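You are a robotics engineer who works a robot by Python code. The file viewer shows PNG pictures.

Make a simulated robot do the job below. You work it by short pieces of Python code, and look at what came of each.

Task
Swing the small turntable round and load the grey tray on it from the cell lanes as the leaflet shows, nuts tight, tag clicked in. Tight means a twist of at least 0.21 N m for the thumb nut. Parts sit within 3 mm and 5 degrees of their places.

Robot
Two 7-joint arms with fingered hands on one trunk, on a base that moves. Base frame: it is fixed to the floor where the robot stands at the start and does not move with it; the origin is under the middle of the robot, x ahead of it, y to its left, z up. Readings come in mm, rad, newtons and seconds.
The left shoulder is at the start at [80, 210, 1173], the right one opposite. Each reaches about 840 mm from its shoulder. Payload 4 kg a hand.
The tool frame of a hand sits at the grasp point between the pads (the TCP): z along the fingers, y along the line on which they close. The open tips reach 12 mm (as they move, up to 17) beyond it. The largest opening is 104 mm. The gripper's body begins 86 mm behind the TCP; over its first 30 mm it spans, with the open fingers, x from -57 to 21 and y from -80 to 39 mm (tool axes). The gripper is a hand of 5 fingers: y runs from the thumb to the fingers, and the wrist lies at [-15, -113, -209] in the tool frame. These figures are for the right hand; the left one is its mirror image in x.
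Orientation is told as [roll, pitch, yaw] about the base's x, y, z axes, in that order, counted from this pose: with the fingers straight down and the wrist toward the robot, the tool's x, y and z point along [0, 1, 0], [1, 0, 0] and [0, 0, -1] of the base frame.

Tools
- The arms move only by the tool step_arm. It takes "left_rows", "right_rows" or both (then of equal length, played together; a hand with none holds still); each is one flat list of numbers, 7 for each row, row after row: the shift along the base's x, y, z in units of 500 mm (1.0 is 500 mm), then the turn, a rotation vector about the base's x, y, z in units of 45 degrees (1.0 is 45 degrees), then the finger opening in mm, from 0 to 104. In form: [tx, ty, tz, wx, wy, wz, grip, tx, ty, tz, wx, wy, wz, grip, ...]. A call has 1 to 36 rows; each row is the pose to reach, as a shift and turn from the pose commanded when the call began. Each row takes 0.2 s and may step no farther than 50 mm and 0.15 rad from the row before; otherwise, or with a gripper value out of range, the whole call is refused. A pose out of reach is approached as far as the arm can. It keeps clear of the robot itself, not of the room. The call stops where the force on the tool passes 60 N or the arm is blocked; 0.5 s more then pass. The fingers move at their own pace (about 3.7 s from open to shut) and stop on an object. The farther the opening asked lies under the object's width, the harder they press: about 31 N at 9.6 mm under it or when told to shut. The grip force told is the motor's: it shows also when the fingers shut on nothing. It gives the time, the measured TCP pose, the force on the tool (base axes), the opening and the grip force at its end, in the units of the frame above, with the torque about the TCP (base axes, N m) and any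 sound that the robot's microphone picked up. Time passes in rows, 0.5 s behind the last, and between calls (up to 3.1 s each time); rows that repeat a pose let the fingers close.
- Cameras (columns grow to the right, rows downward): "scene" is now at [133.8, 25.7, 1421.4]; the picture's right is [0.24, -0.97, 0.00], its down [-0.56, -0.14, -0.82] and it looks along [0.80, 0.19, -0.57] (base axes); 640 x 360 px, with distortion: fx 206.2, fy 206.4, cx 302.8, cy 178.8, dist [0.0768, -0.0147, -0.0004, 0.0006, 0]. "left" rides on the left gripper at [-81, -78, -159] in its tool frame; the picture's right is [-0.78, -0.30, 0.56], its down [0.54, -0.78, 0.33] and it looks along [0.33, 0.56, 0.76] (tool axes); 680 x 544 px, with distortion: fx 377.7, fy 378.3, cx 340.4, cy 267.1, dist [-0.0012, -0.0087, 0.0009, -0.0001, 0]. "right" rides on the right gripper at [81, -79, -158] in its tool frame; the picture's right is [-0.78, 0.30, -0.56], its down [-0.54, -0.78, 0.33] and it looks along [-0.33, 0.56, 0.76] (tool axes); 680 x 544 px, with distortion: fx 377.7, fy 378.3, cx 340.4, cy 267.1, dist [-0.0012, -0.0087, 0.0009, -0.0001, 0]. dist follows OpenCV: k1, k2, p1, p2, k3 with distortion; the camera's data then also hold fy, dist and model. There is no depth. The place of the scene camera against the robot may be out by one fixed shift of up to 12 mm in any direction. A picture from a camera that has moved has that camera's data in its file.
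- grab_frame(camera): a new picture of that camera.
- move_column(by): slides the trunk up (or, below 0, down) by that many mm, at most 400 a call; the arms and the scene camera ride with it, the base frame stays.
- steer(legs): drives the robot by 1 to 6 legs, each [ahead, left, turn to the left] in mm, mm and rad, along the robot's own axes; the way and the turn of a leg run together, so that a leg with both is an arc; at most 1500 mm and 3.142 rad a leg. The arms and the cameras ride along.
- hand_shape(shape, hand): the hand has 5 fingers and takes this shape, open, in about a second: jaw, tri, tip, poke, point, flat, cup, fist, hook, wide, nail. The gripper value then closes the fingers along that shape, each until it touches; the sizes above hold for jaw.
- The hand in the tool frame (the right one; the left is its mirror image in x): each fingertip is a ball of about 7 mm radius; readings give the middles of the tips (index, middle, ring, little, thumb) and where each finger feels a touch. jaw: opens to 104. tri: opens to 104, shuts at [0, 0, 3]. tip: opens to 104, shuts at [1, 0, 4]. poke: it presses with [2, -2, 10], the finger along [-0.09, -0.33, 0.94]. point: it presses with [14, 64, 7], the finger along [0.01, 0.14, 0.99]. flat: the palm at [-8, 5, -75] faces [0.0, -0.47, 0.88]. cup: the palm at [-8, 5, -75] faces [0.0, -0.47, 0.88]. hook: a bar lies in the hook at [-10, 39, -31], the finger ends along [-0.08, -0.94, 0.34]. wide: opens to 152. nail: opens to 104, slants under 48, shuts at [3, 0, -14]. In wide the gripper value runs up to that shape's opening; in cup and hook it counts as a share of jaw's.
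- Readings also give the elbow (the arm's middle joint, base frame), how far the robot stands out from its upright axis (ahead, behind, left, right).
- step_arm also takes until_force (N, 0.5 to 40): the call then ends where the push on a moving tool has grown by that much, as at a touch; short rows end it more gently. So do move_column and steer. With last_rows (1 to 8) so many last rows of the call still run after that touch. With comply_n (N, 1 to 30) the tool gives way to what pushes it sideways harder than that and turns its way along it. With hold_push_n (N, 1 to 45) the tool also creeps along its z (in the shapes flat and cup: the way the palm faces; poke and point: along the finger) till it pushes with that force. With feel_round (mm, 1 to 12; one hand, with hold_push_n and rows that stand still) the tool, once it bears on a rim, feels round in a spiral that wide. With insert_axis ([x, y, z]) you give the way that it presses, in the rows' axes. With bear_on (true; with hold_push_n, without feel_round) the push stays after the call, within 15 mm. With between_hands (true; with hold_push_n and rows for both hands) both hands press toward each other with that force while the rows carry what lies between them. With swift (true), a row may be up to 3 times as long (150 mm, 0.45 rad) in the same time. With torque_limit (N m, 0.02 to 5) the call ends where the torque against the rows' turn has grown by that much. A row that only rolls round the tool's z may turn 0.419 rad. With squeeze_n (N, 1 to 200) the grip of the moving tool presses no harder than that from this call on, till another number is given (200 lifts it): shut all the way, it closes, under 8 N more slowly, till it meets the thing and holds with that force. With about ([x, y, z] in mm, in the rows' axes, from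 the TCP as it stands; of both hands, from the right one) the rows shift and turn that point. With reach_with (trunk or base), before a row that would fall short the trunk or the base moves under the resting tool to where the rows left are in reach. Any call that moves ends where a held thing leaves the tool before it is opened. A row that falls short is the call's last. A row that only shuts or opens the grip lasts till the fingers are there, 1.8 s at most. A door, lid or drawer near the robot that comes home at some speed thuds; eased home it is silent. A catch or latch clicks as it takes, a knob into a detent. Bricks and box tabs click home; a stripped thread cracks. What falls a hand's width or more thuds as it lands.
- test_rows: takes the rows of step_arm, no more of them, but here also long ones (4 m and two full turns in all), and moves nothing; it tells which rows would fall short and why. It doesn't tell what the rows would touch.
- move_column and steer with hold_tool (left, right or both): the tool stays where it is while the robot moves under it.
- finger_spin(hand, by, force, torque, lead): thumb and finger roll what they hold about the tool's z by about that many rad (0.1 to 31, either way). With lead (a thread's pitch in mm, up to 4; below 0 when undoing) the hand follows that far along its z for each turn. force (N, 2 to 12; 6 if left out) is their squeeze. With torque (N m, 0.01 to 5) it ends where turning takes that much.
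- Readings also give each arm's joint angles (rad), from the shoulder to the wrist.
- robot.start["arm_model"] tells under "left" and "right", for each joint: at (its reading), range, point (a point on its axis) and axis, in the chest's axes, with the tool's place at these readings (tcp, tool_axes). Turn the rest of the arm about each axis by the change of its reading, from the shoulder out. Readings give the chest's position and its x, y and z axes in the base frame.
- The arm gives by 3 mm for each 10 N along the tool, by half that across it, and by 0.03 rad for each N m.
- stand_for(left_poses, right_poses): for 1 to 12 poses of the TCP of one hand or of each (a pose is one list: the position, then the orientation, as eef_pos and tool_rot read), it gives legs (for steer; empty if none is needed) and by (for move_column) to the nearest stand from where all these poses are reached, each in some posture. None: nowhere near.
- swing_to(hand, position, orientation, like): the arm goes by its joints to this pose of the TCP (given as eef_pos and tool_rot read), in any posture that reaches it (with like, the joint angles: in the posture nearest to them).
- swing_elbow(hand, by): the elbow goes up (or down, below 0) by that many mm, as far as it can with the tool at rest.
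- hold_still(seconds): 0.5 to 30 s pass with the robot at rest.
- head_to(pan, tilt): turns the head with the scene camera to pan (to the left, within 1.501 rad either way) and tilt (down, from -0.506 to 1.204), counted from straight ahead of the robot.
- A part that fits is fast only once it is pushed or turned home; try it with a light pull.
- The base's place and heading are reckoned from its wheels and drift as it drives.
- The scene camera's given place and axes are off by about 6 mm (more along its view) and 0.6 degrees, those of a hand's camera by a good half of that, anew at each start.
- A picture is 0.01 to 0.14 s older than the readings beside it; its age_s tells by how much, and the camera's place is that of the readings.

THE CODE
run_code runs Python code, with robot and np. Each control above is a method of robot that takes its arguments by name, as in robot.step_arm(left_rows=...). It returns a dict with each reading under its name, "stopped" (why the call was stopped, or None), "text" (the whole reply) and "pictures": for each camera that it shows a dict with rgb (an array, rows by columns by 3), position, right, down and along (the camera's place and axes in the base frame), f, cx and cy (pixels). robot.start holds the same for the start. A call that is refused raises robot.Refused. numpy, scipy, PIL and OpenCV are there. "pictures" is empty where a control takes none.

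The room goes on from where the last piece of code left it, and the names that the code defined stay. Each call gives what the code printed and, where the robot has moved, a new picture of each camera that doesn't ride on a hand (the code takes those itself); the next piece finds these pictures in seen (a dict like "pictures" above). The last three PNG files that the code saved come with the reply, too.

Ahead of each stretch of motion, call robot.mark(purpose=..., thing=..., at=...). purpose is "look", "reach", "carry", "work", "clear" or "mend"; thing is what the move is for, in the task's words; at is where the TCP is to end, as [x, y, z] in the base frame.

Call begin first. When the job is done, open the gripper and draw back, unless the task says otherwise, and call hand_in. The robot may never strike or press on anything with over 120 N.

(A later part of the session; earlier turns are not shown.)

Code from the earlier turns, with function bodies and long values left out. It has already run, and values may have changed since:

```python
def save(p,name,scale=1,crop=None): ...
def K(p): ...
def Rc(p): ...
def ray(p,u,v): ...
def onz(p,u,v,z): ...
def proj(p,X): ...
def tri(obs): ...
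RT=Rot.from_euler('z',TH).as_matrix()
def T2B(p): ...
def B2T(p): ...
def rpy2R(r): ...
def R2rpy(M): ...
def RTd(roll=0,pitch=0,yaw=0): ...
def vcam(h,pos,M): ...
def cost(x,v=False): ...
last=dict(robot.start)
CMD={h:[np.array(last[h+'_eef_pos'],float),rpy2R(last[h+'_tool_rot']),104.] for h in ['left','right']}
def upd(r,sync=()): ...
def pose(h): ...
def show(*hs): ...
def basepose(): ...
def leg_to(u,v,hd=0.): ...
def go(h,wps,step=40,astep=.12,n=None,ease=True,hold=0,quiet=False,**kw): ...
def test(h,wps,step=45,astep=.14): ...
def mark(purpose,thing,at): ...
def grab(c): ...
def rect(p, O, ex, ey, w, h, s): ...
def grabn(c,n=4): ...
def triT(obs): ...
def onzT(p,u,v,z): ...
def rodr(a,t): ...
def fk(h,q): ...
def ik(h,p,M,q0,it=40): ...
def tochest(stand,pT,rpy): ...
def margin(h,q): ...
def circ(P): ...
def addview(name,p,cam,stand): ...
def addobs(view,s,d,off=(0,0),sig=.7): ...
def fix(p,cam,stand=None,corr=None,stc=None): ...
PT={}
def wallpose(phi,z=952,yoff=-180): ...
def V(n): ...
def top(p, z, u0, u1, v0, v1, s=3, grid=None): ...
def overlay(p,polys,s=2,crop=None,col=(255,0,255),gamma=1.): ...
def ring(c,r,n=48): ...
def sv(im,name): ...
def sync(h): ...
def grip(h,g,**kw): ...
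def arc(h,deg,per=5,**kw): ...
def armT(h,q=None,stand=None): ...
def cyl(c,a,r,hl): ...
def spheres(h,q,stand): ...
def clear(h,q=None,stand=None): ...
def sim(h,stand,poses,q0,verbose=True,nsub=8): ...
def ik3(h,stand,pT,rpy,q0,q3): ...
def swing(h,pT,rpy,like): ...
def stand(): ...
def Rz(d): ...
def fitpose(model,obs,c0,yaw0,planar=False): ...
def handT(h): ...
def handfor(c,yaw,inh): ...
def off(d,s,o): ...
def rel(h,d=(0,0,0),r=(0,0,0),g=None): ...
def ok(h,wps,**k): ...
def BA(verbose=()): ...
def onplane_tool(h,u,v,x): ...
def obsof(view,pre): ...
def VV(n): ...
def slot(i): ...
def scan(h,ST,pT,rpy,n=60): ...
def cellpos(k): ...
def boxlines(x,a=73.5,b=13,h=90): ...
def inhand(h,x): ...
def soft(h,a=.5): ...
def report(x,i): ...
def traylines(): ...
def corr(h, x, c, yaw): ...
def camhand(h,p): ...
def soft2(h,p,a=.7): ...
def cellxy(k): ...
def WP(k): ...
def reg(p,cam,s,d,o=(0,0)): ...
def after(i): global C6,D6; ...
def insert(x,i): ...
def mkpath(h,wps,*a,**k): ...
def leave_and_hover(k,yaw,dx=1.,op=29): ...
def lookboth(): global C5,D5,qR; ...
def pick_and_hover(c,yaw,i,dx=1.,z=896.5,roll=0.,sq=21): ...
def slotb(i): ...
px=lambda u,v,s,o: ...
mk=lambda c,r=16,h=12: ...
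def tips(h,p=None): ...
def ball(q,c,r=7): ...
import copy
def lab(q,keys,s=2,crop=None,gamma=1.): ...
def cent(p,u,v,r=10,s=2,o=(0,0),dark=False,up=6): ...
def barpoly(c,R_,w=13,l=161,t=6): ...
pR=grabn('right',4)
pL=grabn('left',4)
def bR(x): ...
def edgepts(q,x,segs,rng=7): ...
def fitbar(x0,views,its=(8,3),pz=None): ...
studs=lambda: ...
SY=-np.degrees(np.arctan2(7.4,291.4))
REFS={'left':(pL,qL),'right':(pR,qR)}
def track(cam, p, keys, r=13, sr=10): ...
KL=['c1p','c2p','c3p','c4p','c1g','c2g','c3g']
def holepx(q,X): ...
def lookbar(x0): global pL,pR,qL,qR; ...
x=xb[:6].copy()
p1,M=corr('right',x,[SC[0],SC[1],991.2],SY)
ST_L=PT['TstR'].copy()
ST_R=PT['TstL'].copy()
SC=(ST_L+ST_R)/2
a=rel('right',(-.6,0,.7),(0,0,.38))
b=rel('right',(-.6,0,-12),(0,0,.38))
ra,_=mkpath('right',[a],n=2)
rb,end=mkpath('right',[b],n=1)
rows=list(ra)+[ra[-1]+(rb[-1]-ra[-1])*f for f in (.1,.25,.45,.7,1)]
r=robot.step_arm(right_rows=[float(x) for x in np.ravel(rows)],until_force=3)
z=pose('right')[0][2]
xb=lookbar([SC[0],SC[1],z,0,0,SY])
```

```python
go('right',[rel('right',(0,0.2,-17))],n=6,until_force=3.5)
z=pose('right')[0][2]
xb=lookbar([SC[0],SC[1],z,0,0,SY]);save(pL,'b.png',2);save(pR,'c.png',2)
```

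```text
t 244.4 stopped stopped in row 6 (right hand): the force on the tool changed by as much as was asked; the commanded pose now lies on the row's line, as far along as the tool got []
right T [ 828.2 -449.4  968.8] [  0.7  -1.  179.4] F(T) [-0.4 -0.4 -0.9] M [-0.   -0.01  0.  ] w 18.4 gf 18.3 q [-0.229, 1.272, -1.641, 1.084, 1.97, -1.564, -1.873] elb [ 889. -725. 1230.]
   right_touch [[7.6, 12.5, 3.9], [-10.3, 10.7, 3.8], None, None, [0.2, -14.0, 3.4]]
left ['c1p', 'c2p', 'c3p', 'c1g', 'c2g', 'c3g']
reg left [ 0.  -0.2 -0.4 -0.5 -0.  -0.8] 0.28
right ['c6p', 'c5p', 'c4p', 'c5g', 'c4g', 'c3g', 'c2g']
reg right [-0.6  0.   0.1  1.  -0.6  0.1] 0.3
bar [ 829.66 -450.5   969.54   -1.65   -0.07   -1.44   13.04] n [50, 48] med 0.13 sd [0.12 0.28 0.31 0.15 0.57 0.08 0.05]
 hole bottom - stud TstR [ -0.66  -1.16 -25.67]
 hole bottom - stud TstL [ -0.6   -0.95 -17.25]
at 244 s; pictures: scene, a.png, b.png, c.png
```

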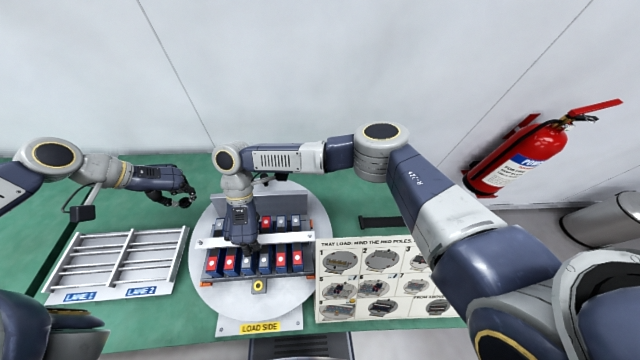

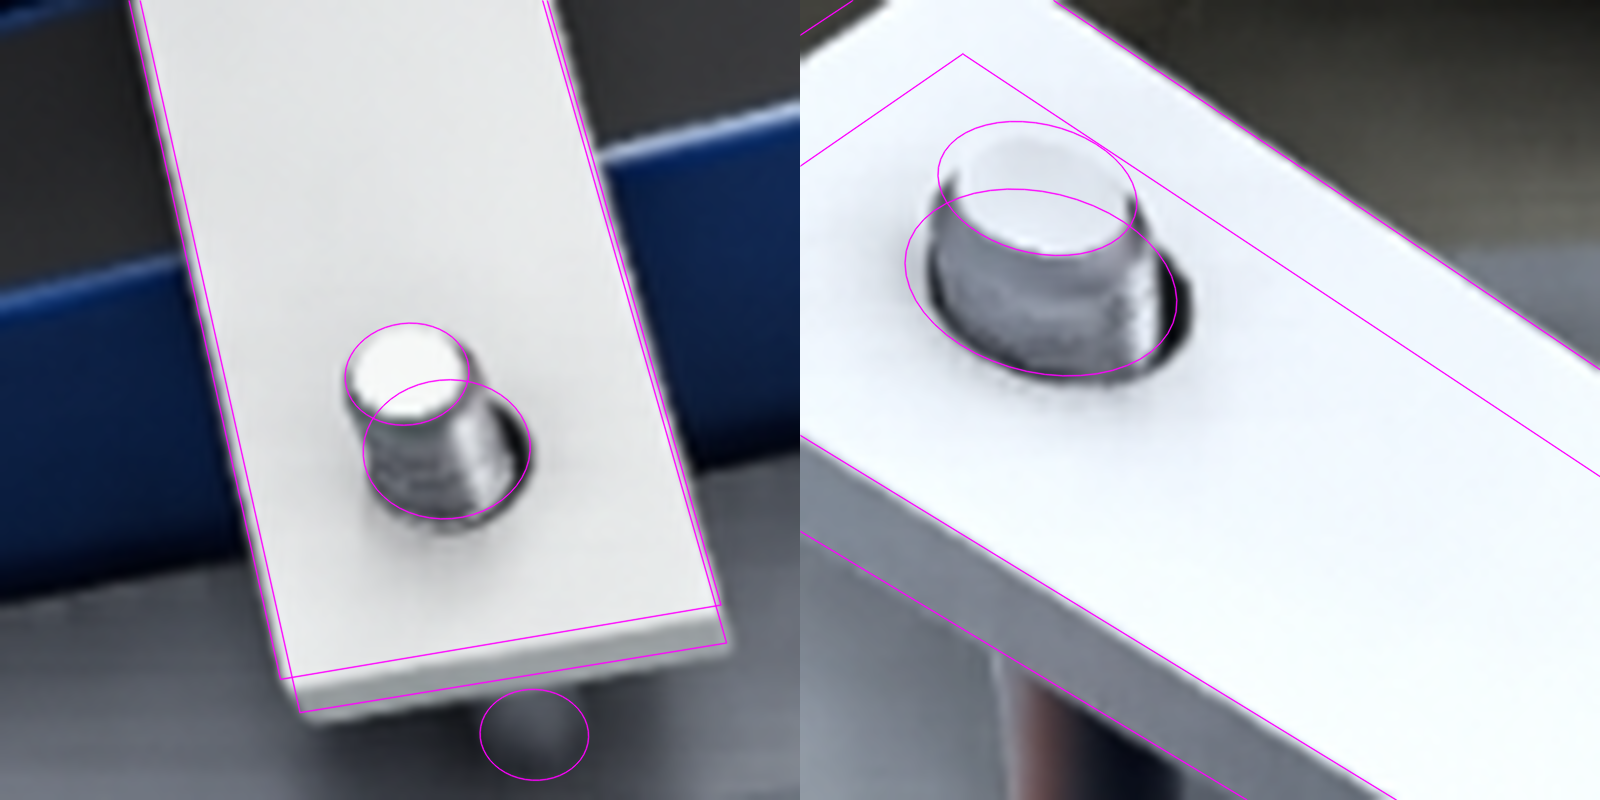

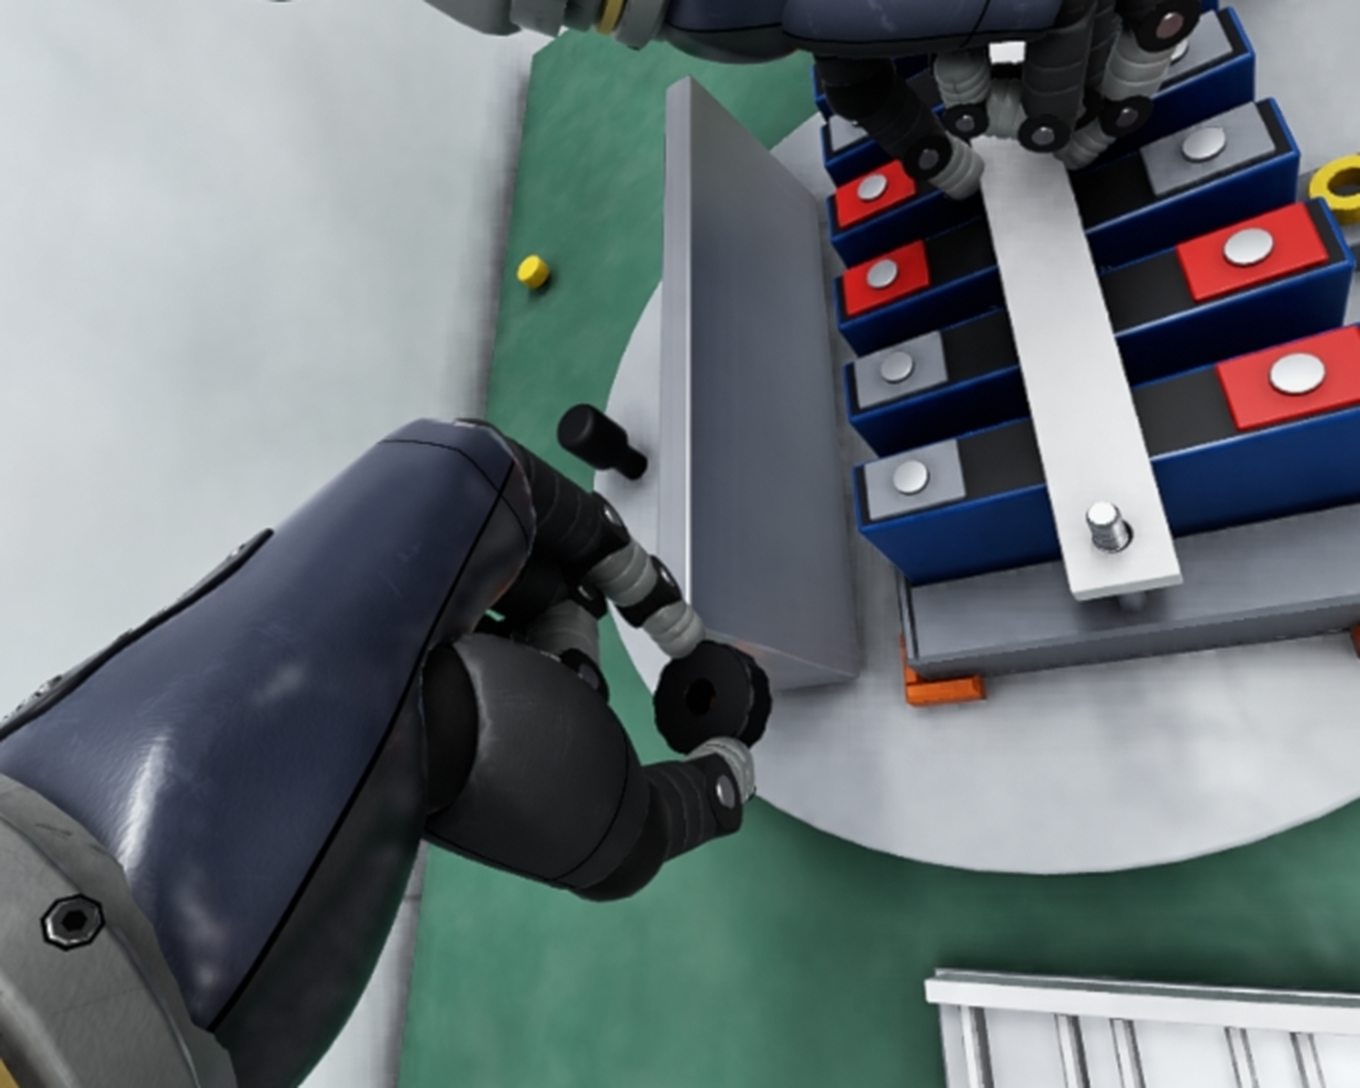

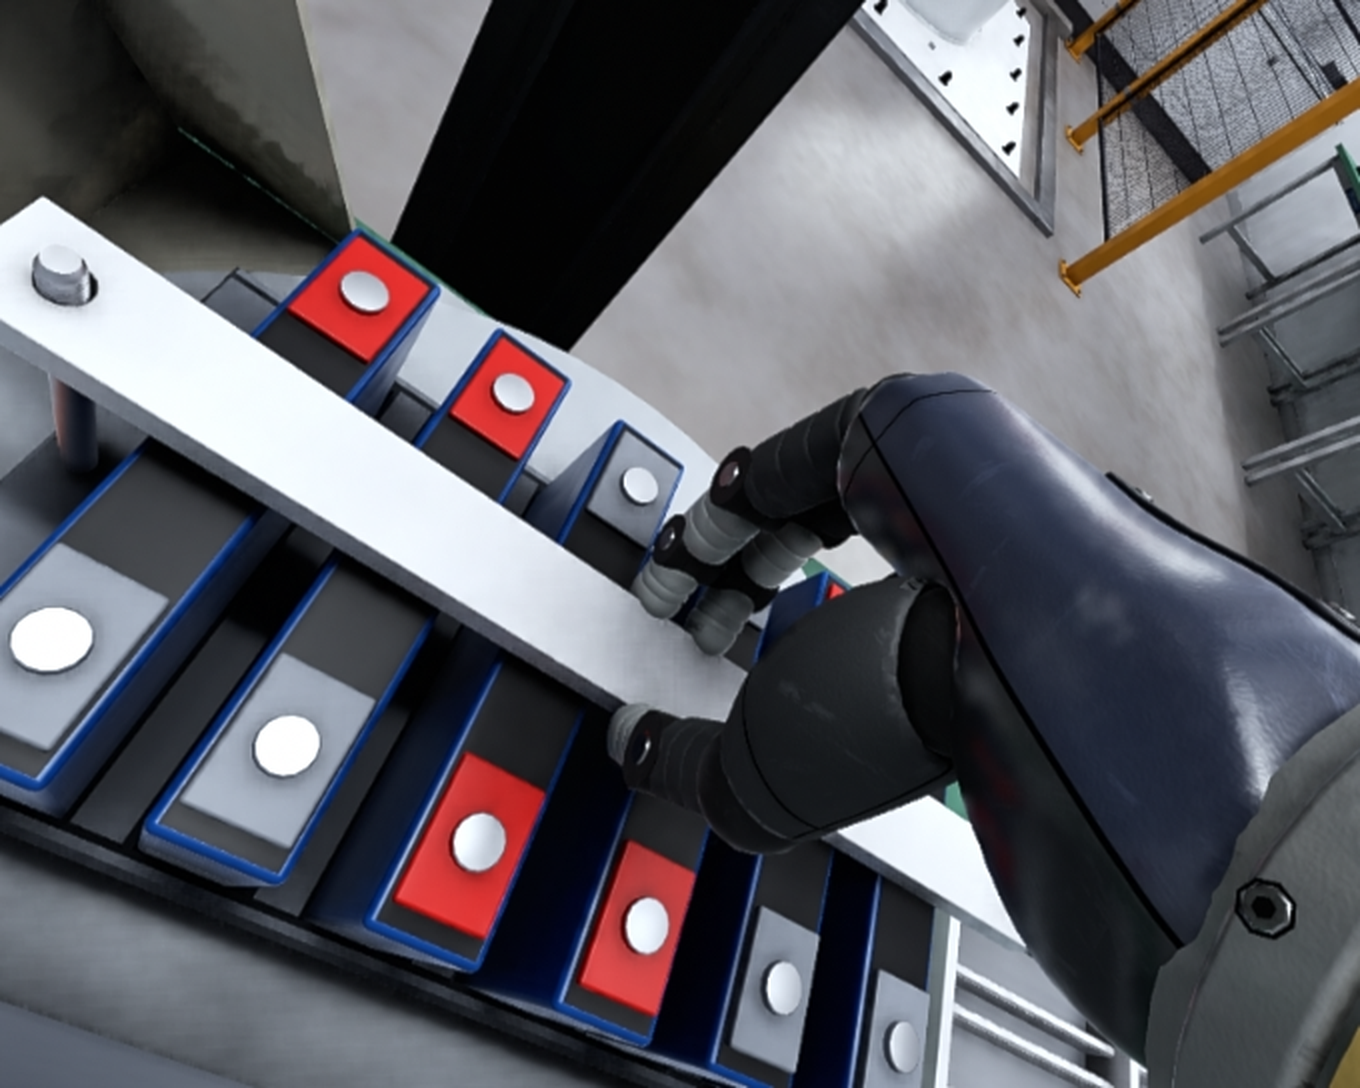

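```python
a=rel('right',(.9,-.7,0));b=rel('right',(.9,-.7,-5))
ra,_=mkpath('right',[a],n=1);rb,end=mkpath('right',[b],n=1)
rows=list(ra)+[ra[-1]+(rb[-1]-ra[-1])*f for f in (.15,.4,.7,1)]
r=robot.step_arm(right_rows=[float(x) for x in np.ravel(rows)],until_force=3.5);CMD['right']=end;upd(r,sync=['right'] if r['stopped'] else []);show('right')
z=pose('right')[0][2]
xb=lookbar([SC[0],SC[1],z,0,0,SY]);save(pR,'c.png',2)
```

```text
t 245.7 stopped None []
right T [ 829.8 -449.6  965. ] [  0.7  -1.  179.4] F(T) [ 1.1 -0.6  0.8] M [-0.   -0.01  0.  ] w 18.4 gf 18.5 q [-0.23, 1.264, -1.642, 1.073, 1.965, -1.564, -1.883] elb [ 886. -726. 1232.]
   right_touch [[8.5, 11.9, 5.1], [-9.6, 10.7, 4.7], None, None, [-0.1, -13.6, 3.0]]
left ['c1p', 'c2p', 'c3p', 'c1g', 'c2g', 'c3g']
reg left [-0.1 -0.1 -0.6 -0.5  0.  -0.6] 0.24
right ['c6p', 'c5p', 'c4p', 'c5g', 'c4g', 'c3g', 'c2g', 'c1g']
reg right [ 0.5  0.  -0.7  0.6  0.5  1. ] 0.25
bar [ 831.24 -451.31  965.53   -0.2    -0.58   -1.32   13.07] n [50, 48] med 0.12 sd [0.11 0.28 0.32 0.18 0.6  0.07 0.05]
 hole bottom - stud TstR [  0.7   -1.69 -25.99]
 hole bottom - stud TstL [  1.36  -1.61 -24.95]
at 246 s; pictures: scene, a.png, c.png
```

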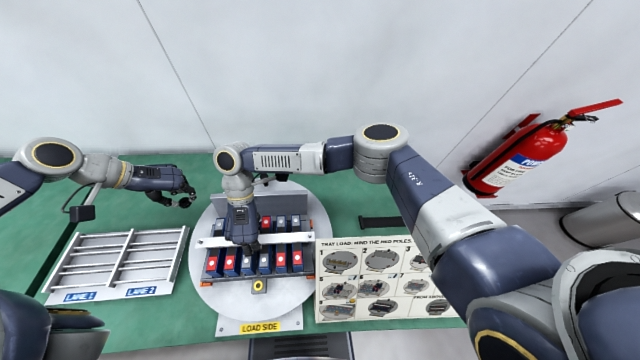

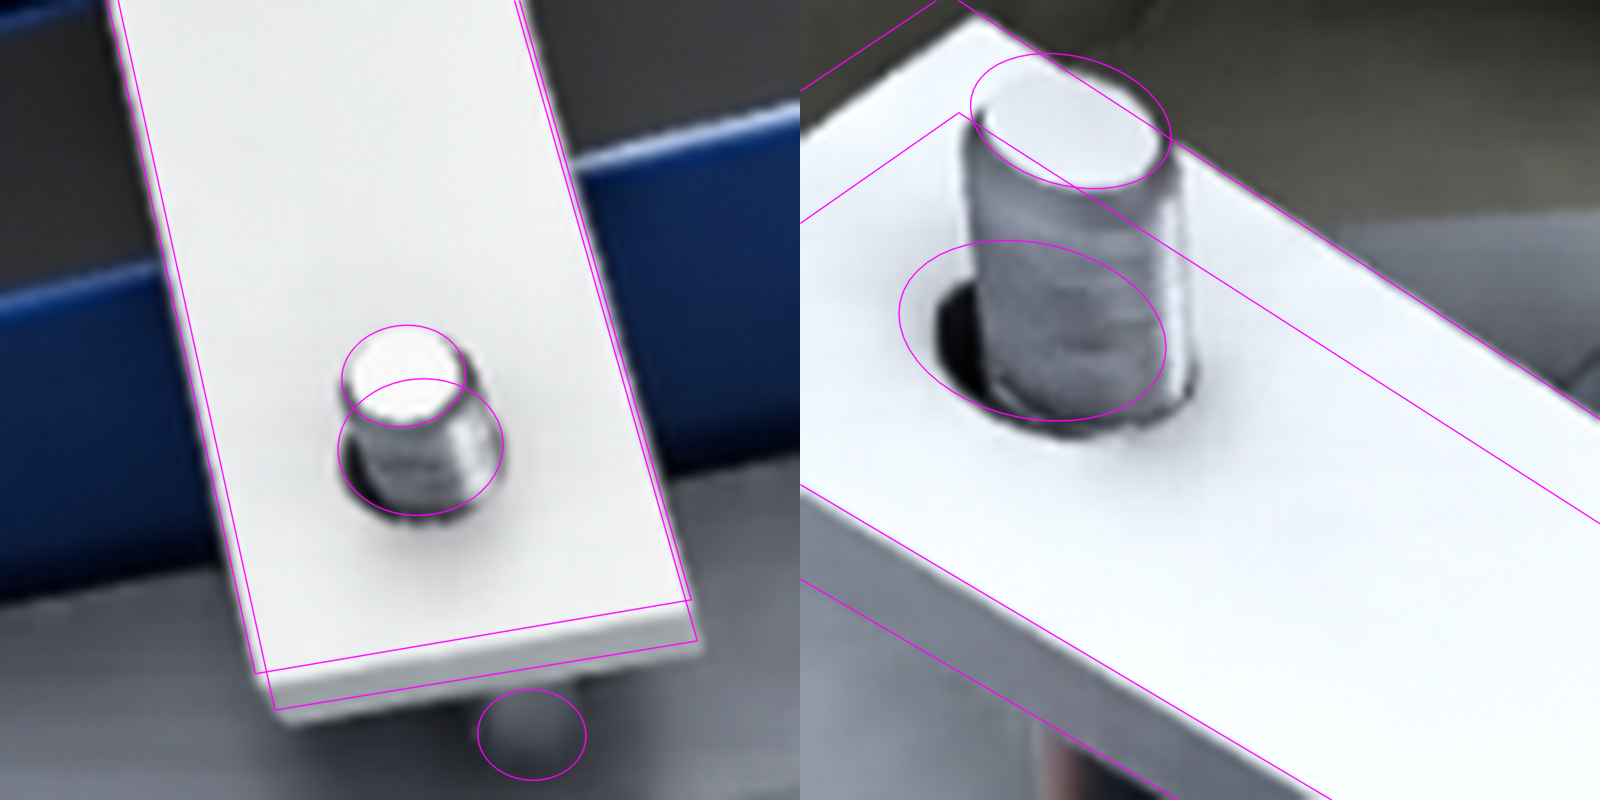

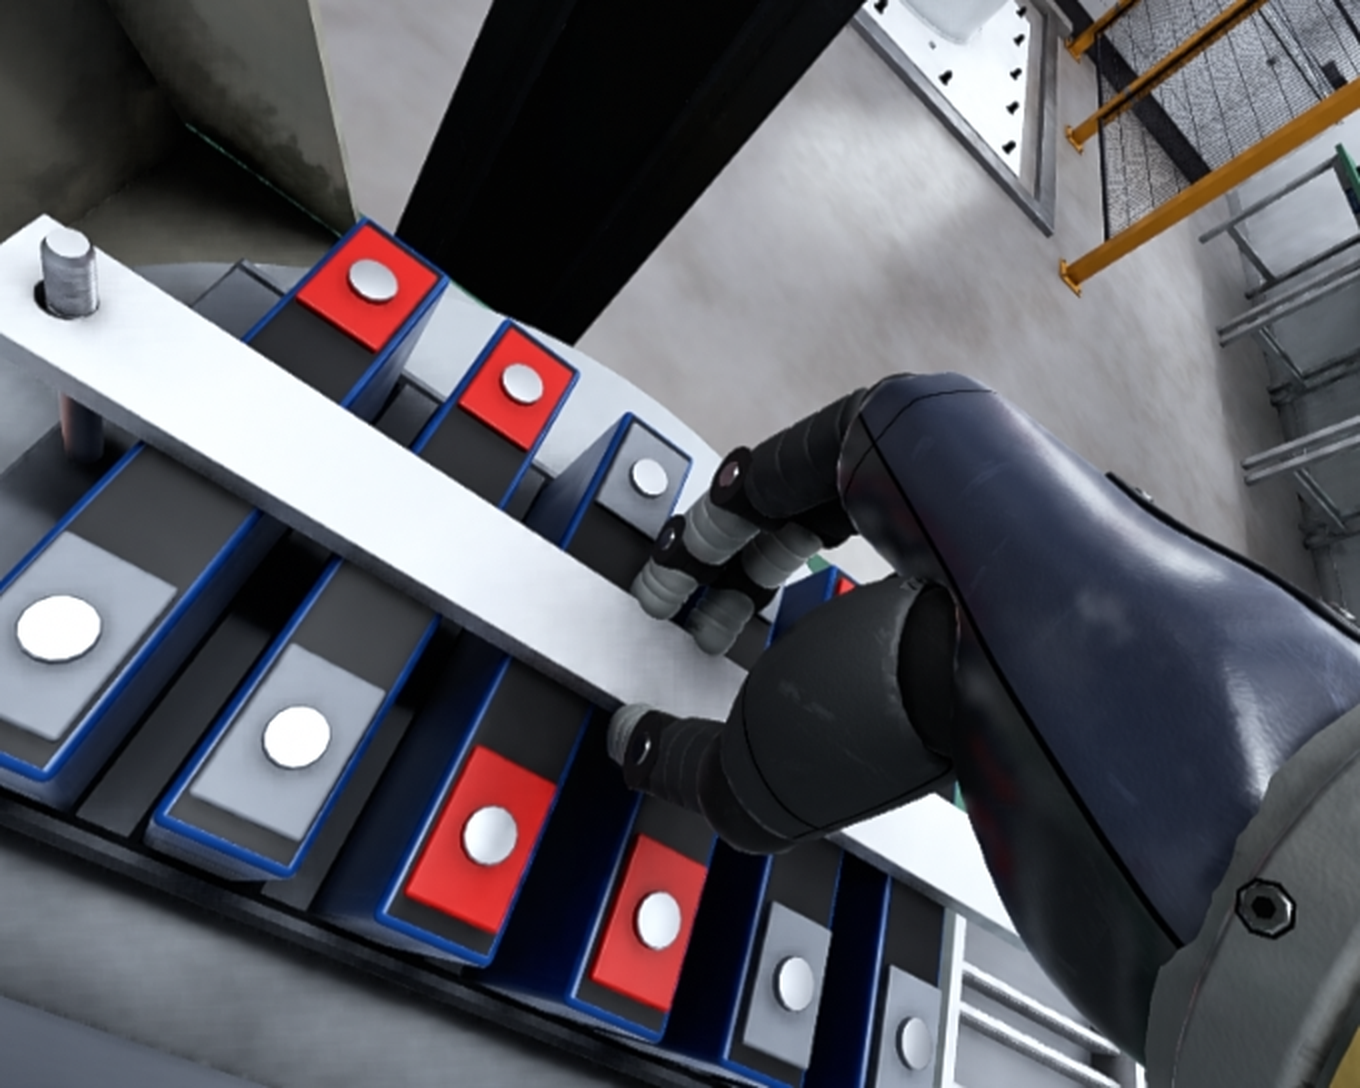

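```python
W=[((836,-452,1005),(0,0,177),40),((930,-600,1025),(0,0,150),40),((985,-715,1020),(0,0,118),40)]
sim('right',stand(),W,last['right_joint angles']);ok('right',W)
mark('clear','bar',W[-1][0])
go('right',[rel('right',(-.4,.3,.8),g=36)],n=1,hold=3)
go('right',W,step=36);print(clear('right'))
pR=grabn('right',4);pL=grabn('left',6);qR=fix(pR,'right');qL=track('left',pL,KL)
sv(lab(qR,[k for k in PT if k[0]=='c' or k.startswith('Tst')],3,(200,0,680,260)),'a.png');save(pL,'b.png',2)
```

```text
[ 836 -452 1005] [  0   0 177] err 0.000 m 0.42 [-0.19  1.33 -1.6   1.14  2.   -1.59 -1.81] elb [ 894. -736. 1249.] wr [ 950. -443. 1214.] (124, 'elbow')
[ 930 -600 1025] [  0   0 150] err 0.000 m 0.42 [ 0.36  1.36 -1.6   1.28  2.01 -1.58 -1.73] elb [ 867. -892. 1256.] wr [1036. -644. 1234.] (86, 'hand')
[ 985 -715 1020] [  0   0 118] err 0.000 m 0.53 [ 0.72  1.34 -1.6   1.27  2.01 -1.47 -1.59] elb [ 804. -977. 1252.] wr [1051. -808. 1229.] (111, 'hand')
t 247.5 stopped None []
right T [ 828.8 -451.   964.9] [  0.7  -1.  179.4] F(T) [-0.4  0.2 -0.5] M [ 0.02  0.03 -0.04] w 34.1 gf 0.0 q [-0.23, 1.264, -1.642, 1.072, 1.965, -1.564, -1.885] elb [ 886. -726. 1232.]
t 250.9 stopped None []
right T [ 985.3 -716.8 1020.4] [ -0.2  -0.1 118.3] F(T) [-0.2 -0.3  0.3] M [ 0.    0.   -0.02] w 37.8 gf 0.1 q [0.731, 1.344, -1.593, 1.285, 2.007, -1.47, -1.588] elb [ 801. -982. 1251.]
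(114, 'elbow')
left ['c1p', 'c2p', 'c3p', 'c4p', 'c1g', 'c2g', 'c3g']
reg left [ 0.2  0.1 -0.5 -1.5  0.2 -1.2] 0.21
at 251 s; pictures: scene, a.png, b.png
```

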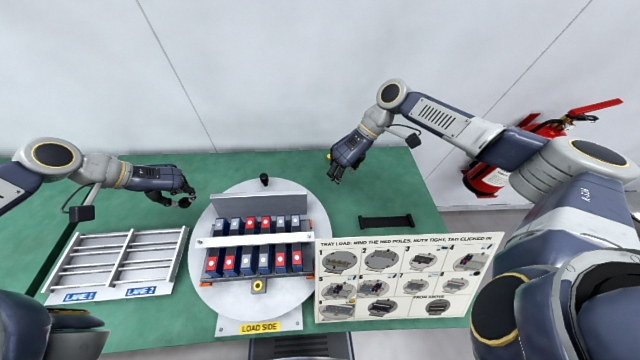

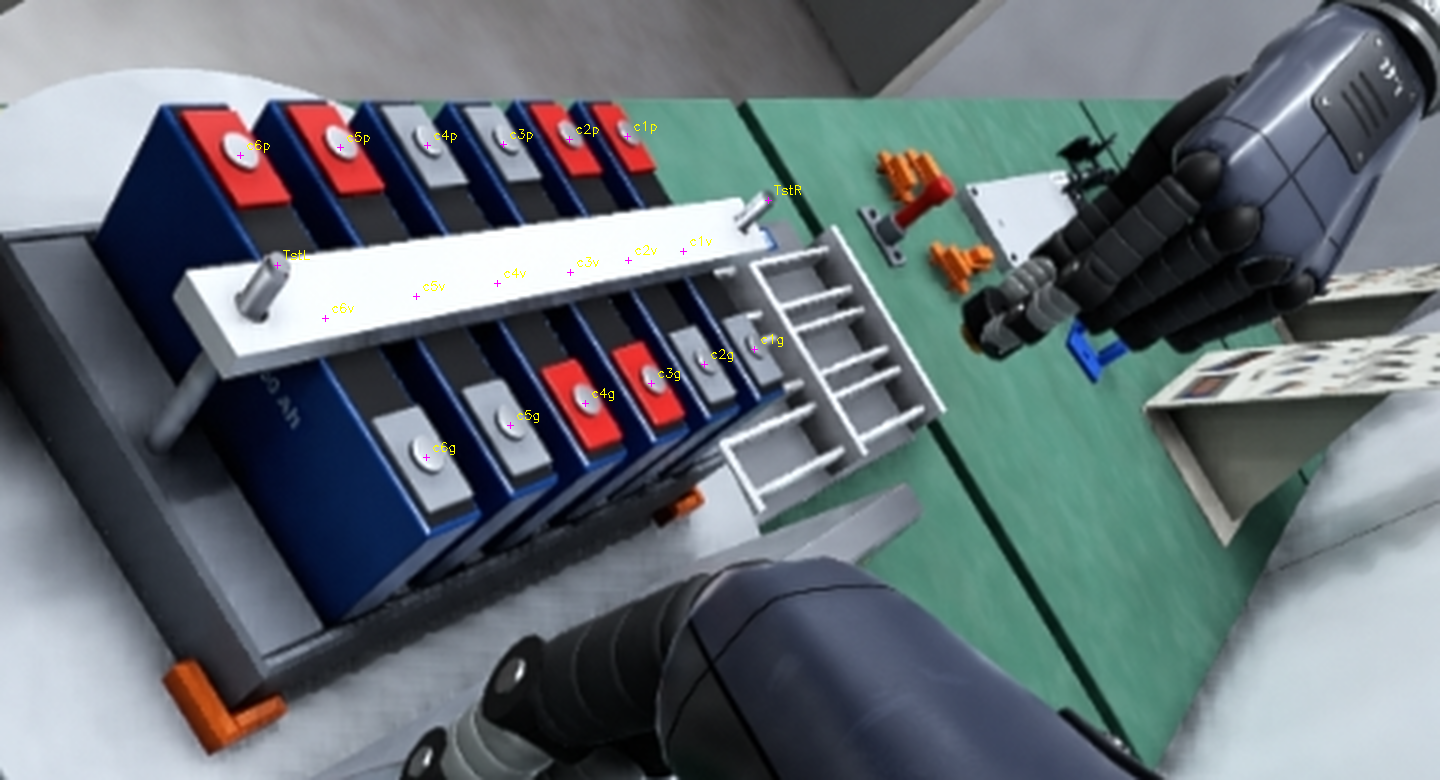

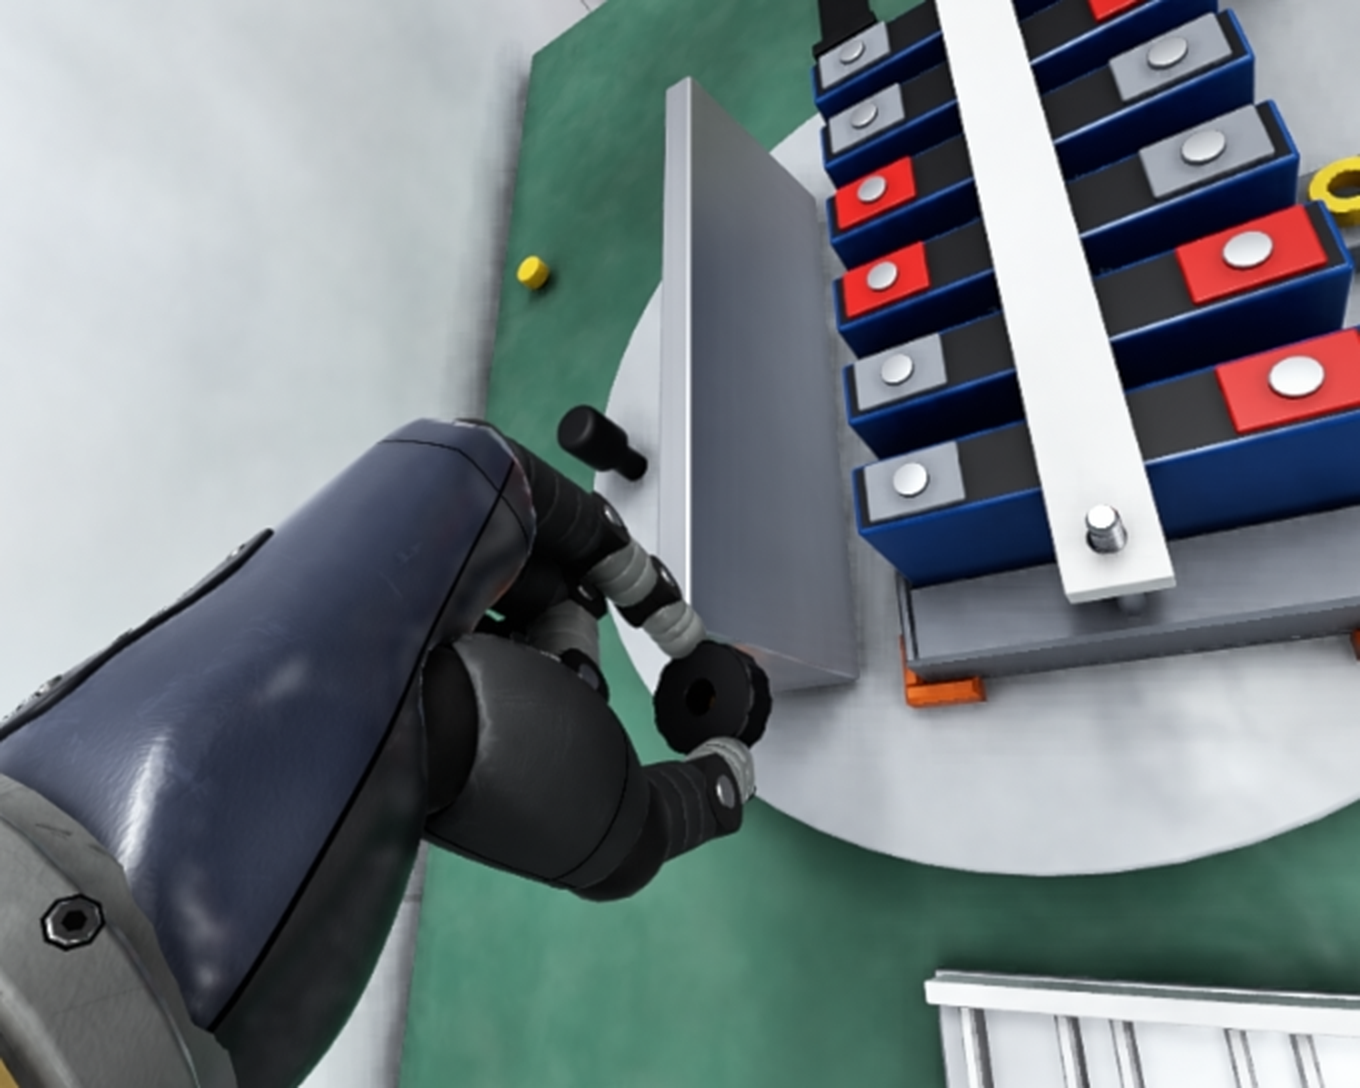

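```python
addview('R4e',pR,'right',4)
qR=reg(pR,'right',3,dict(c6p=(242,149),c5p=(342,142),c4p=(430,141),c3p=(506,139),c2p=(572,134),c1p=(630,132),c6g=(429,453),c5g=(513,421),c4g=(587,399),c3g=(654,380),c2g=(708,361),c1g=(758,345),TstL=(277,264),TstR=(768,198)),(200,0))
REFS['right']=(pR,qR);REFS['left']=(pL,qL)
hp,hM=camhand('left',pL);q0=fix(pL,'left');hp=hp+B2T(qL['position']-q0['position'])
def nutpoly(c,R_=np.eye(3),r=14.7,h=12): return [c+ring([0,0,z],rr)@R_.T for z,rr in((0,r),(-h,r),(0,4.5))]
c=onzT(qL,*px(701,696,2,(0,0)),hp[2]+.7);print(hp,c,hM.T@(c-hp))
a=overlay(qL,[],9,(310,305,400,395),gamma=.45);b=overlay(qL,nutpoly(c),9,(310,305,400,395),gamma=.45)
sv(np.hstack([a,b]),'a.png')
a=overlay(qR,[],16,(505,82,555,132),gamma=.6);b=overlay(qR,nutpoly(c),16,(505,82,555,132),gamma=.6)
sv(np.hstack([a,b]),'b.png')
```

```text
reg right [-0.2  0.2  0.6 -1.9 -1.3 -0.6] 0.66
[ 931.05  -264.047 1022.903] [ 930.  -263.5 1023.6] [-0.814 -0.862 -0.693]
at 251 s; pictures: a.png, b.png
```

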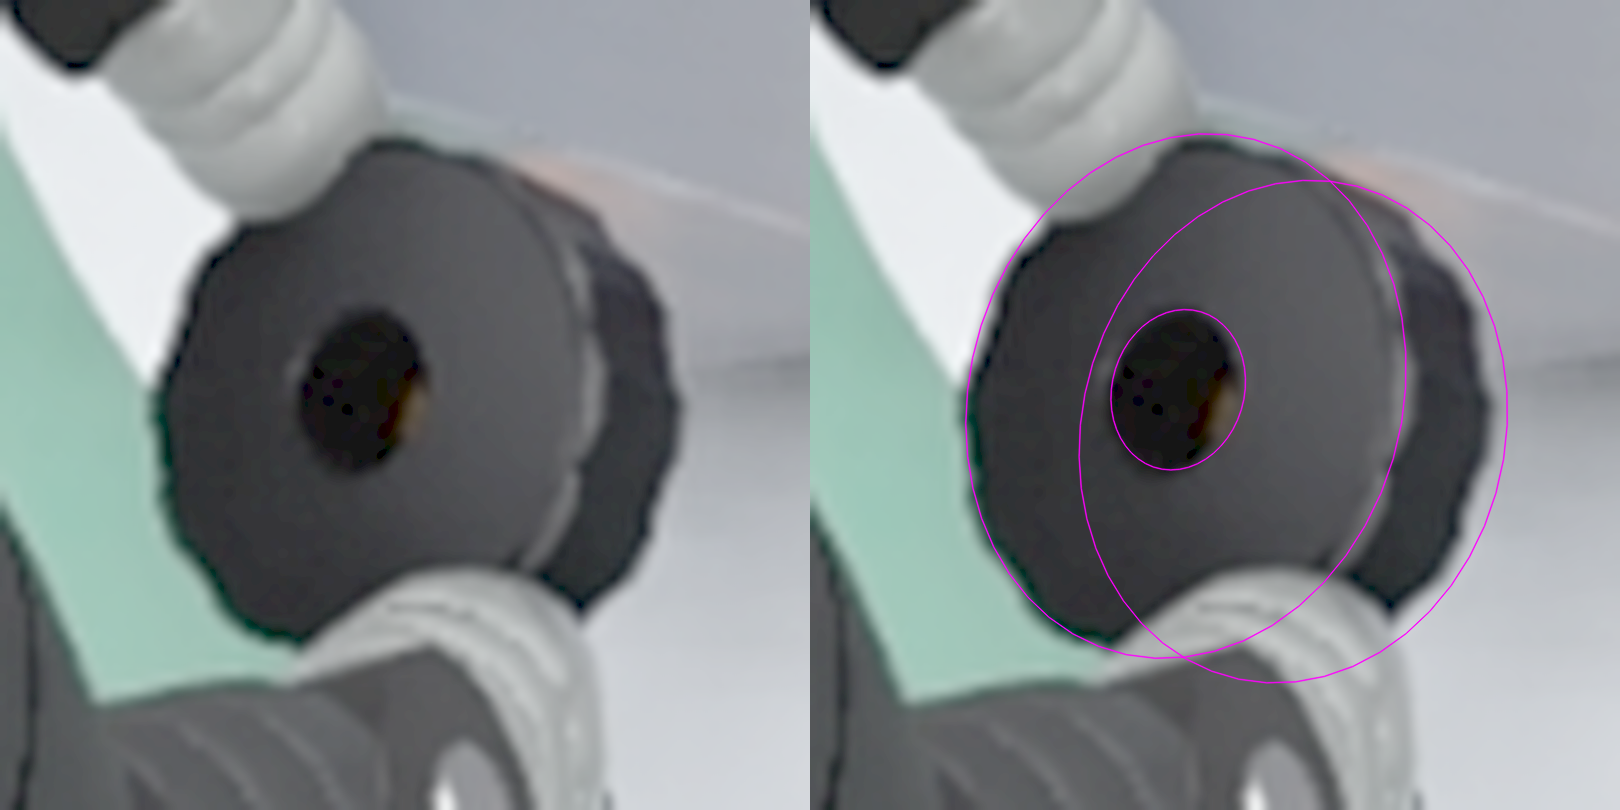

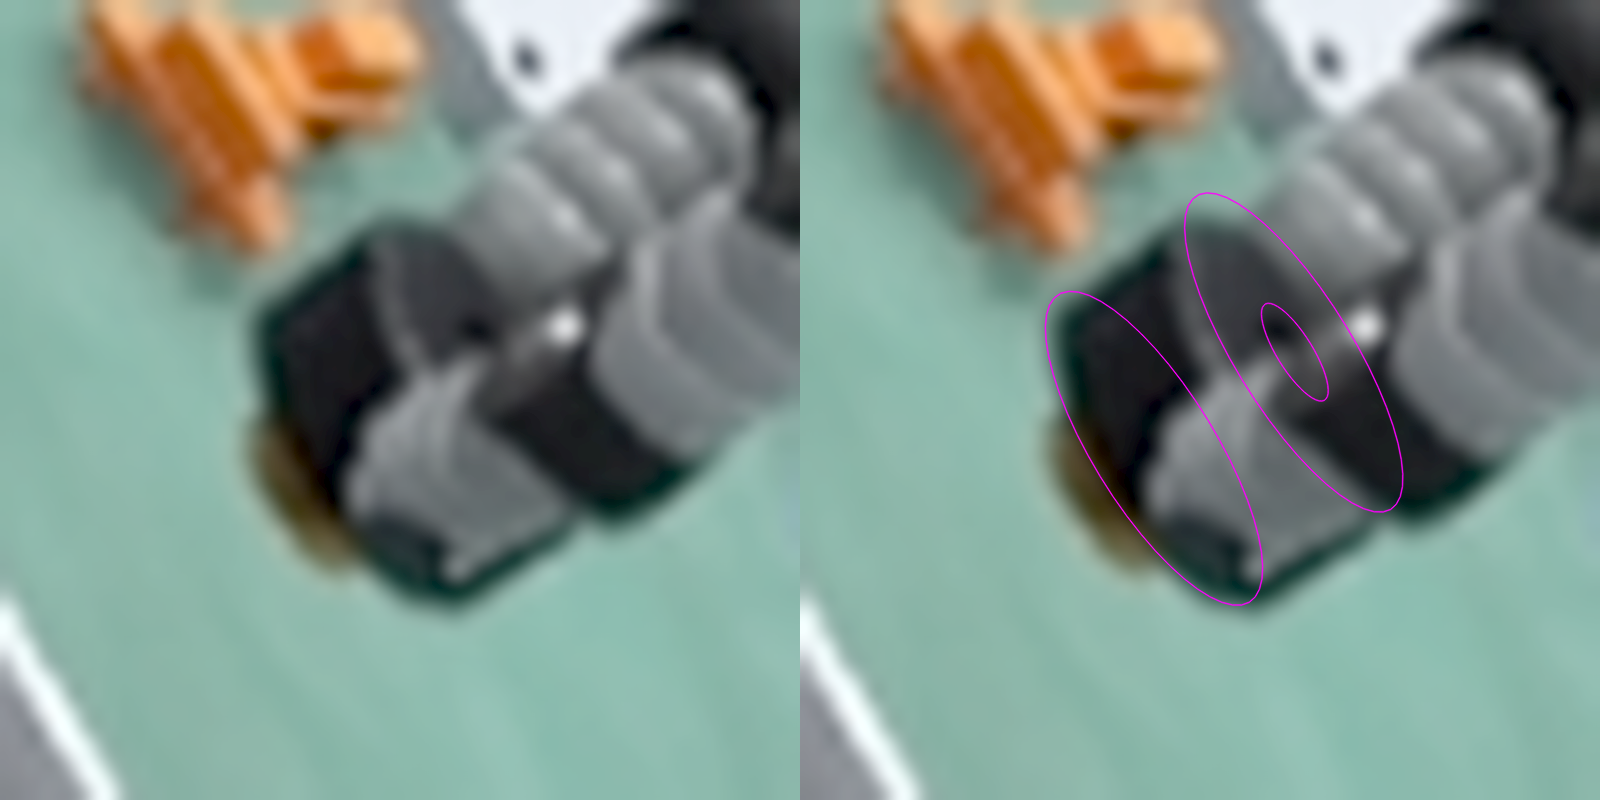

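```python
NIN=np.array([-.7,-.8,-.4])
def handfornut(c,yaw): M=RT.T@RTd(0,0,yaw);return np.array(c)-M@NIN
YN=-85
H=handfornut(ST_L+[0,0,16+5],YN)
W=[((870,-290,1016),(0,0,-80),None),(H,(0,0,YN),None)]
ok('left',W+[(H-[0,0,22],None,None)]);mark('carry','thumb nut',H-[0,0,8])
soft2('left',pL)
go('left',W,n=7)
def looknut(c0,KLn,crop_r):
    global pL,pR,qL,qR
    pR=grabn('right',4);pL=grabn('left',5);qL=track('left',pL,KLn);qR=track('right',pR,['c6p','c5p','c4p','c3p','c2p','c1p','c6g','c5g','c4g','c3g','c2g','c1g'])
    hp,hM=camhand('left',pL);q0=fix(pL,'left');D=RT.T@Rc(qL)@Rc(q0).T@RT;o=B2T(q0['position'])
    hp=B2T(qL['position'])+D@(hp-o);hM=D@hM;c=hp+hM@NIN
    print('hand',hp.round(2),np.degrees(R2rpy(hM)).round(2),'nut top (if as gripped) - stud',(c-c0).round(2))
    P_=nutpoly(c,r=14.5,h=11)+[ring(c-[0,0,16],8)]
    a=overlay(qL,P_,8,(305,300,405,400),gamma=.5);b=overlay(qR,P_+[ring(c0,3.5)],800//(crop_r[2]-crop_r[0]),crop_r,gamma=.6)
    sv(np.hstack([a,b]),'a.png');return hp,hM,c
KLn=['c1p','c2p','c3p','c4p','c2g','c3g','c4g','c5p','c5g','c6p','c6g'];CRL=(435,35,485,85)
hp,hM,c=looknut(ST_L,KLn,CRL);sv(overlay(qL,studs(),2),'b.png')
```

```text
offset [-0.1  0.7 -0.9] [-0.1 -0.   0.1]
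t 252.7 stopped None []
left T [ 832.6 -305.4 1002.6] [ -0.2  -0.1 -85. ] F(T) [ 0.2  0.3 -0.7] M [ 0.02  0.   -0.03] w 25.2 gf 8.0 q [1.655, 1.4, -1.909, 2.0, 1.902, -1.075, -1.281] elb [ 577.  -52. 1275.]
   left_touch [[-0.9, 15.1, 4.9], None, None, None, [1.3, -14.4, 3.2]]
left ['c1p', 'c2p', 'c3p', 'c4p', 'c3g', 'c4g', 'c5g', 'c6p', 'c6g']
reg left [-2.6 -0.2 -0.2 -1.  -1.  -2.4] 3.86
right ['c6p', 'c5p', 'c4p', 'c3p', 'c2p', 'c1p', 'c6g', 'c5g', 'c4g', 'c3g', 'c2g', 'c1g']
reg right [-0.2  0.2  0.4 -1.5 -1.1 -0.4] 0.14
hand [ 834.31 -304.14 1002.83] [ -0.08  -0.   -84.71] nut top (if as gripped) - stud [-0.46  0.29 21.23]
at 253 s; pictures: scene, a.png, b.png
```

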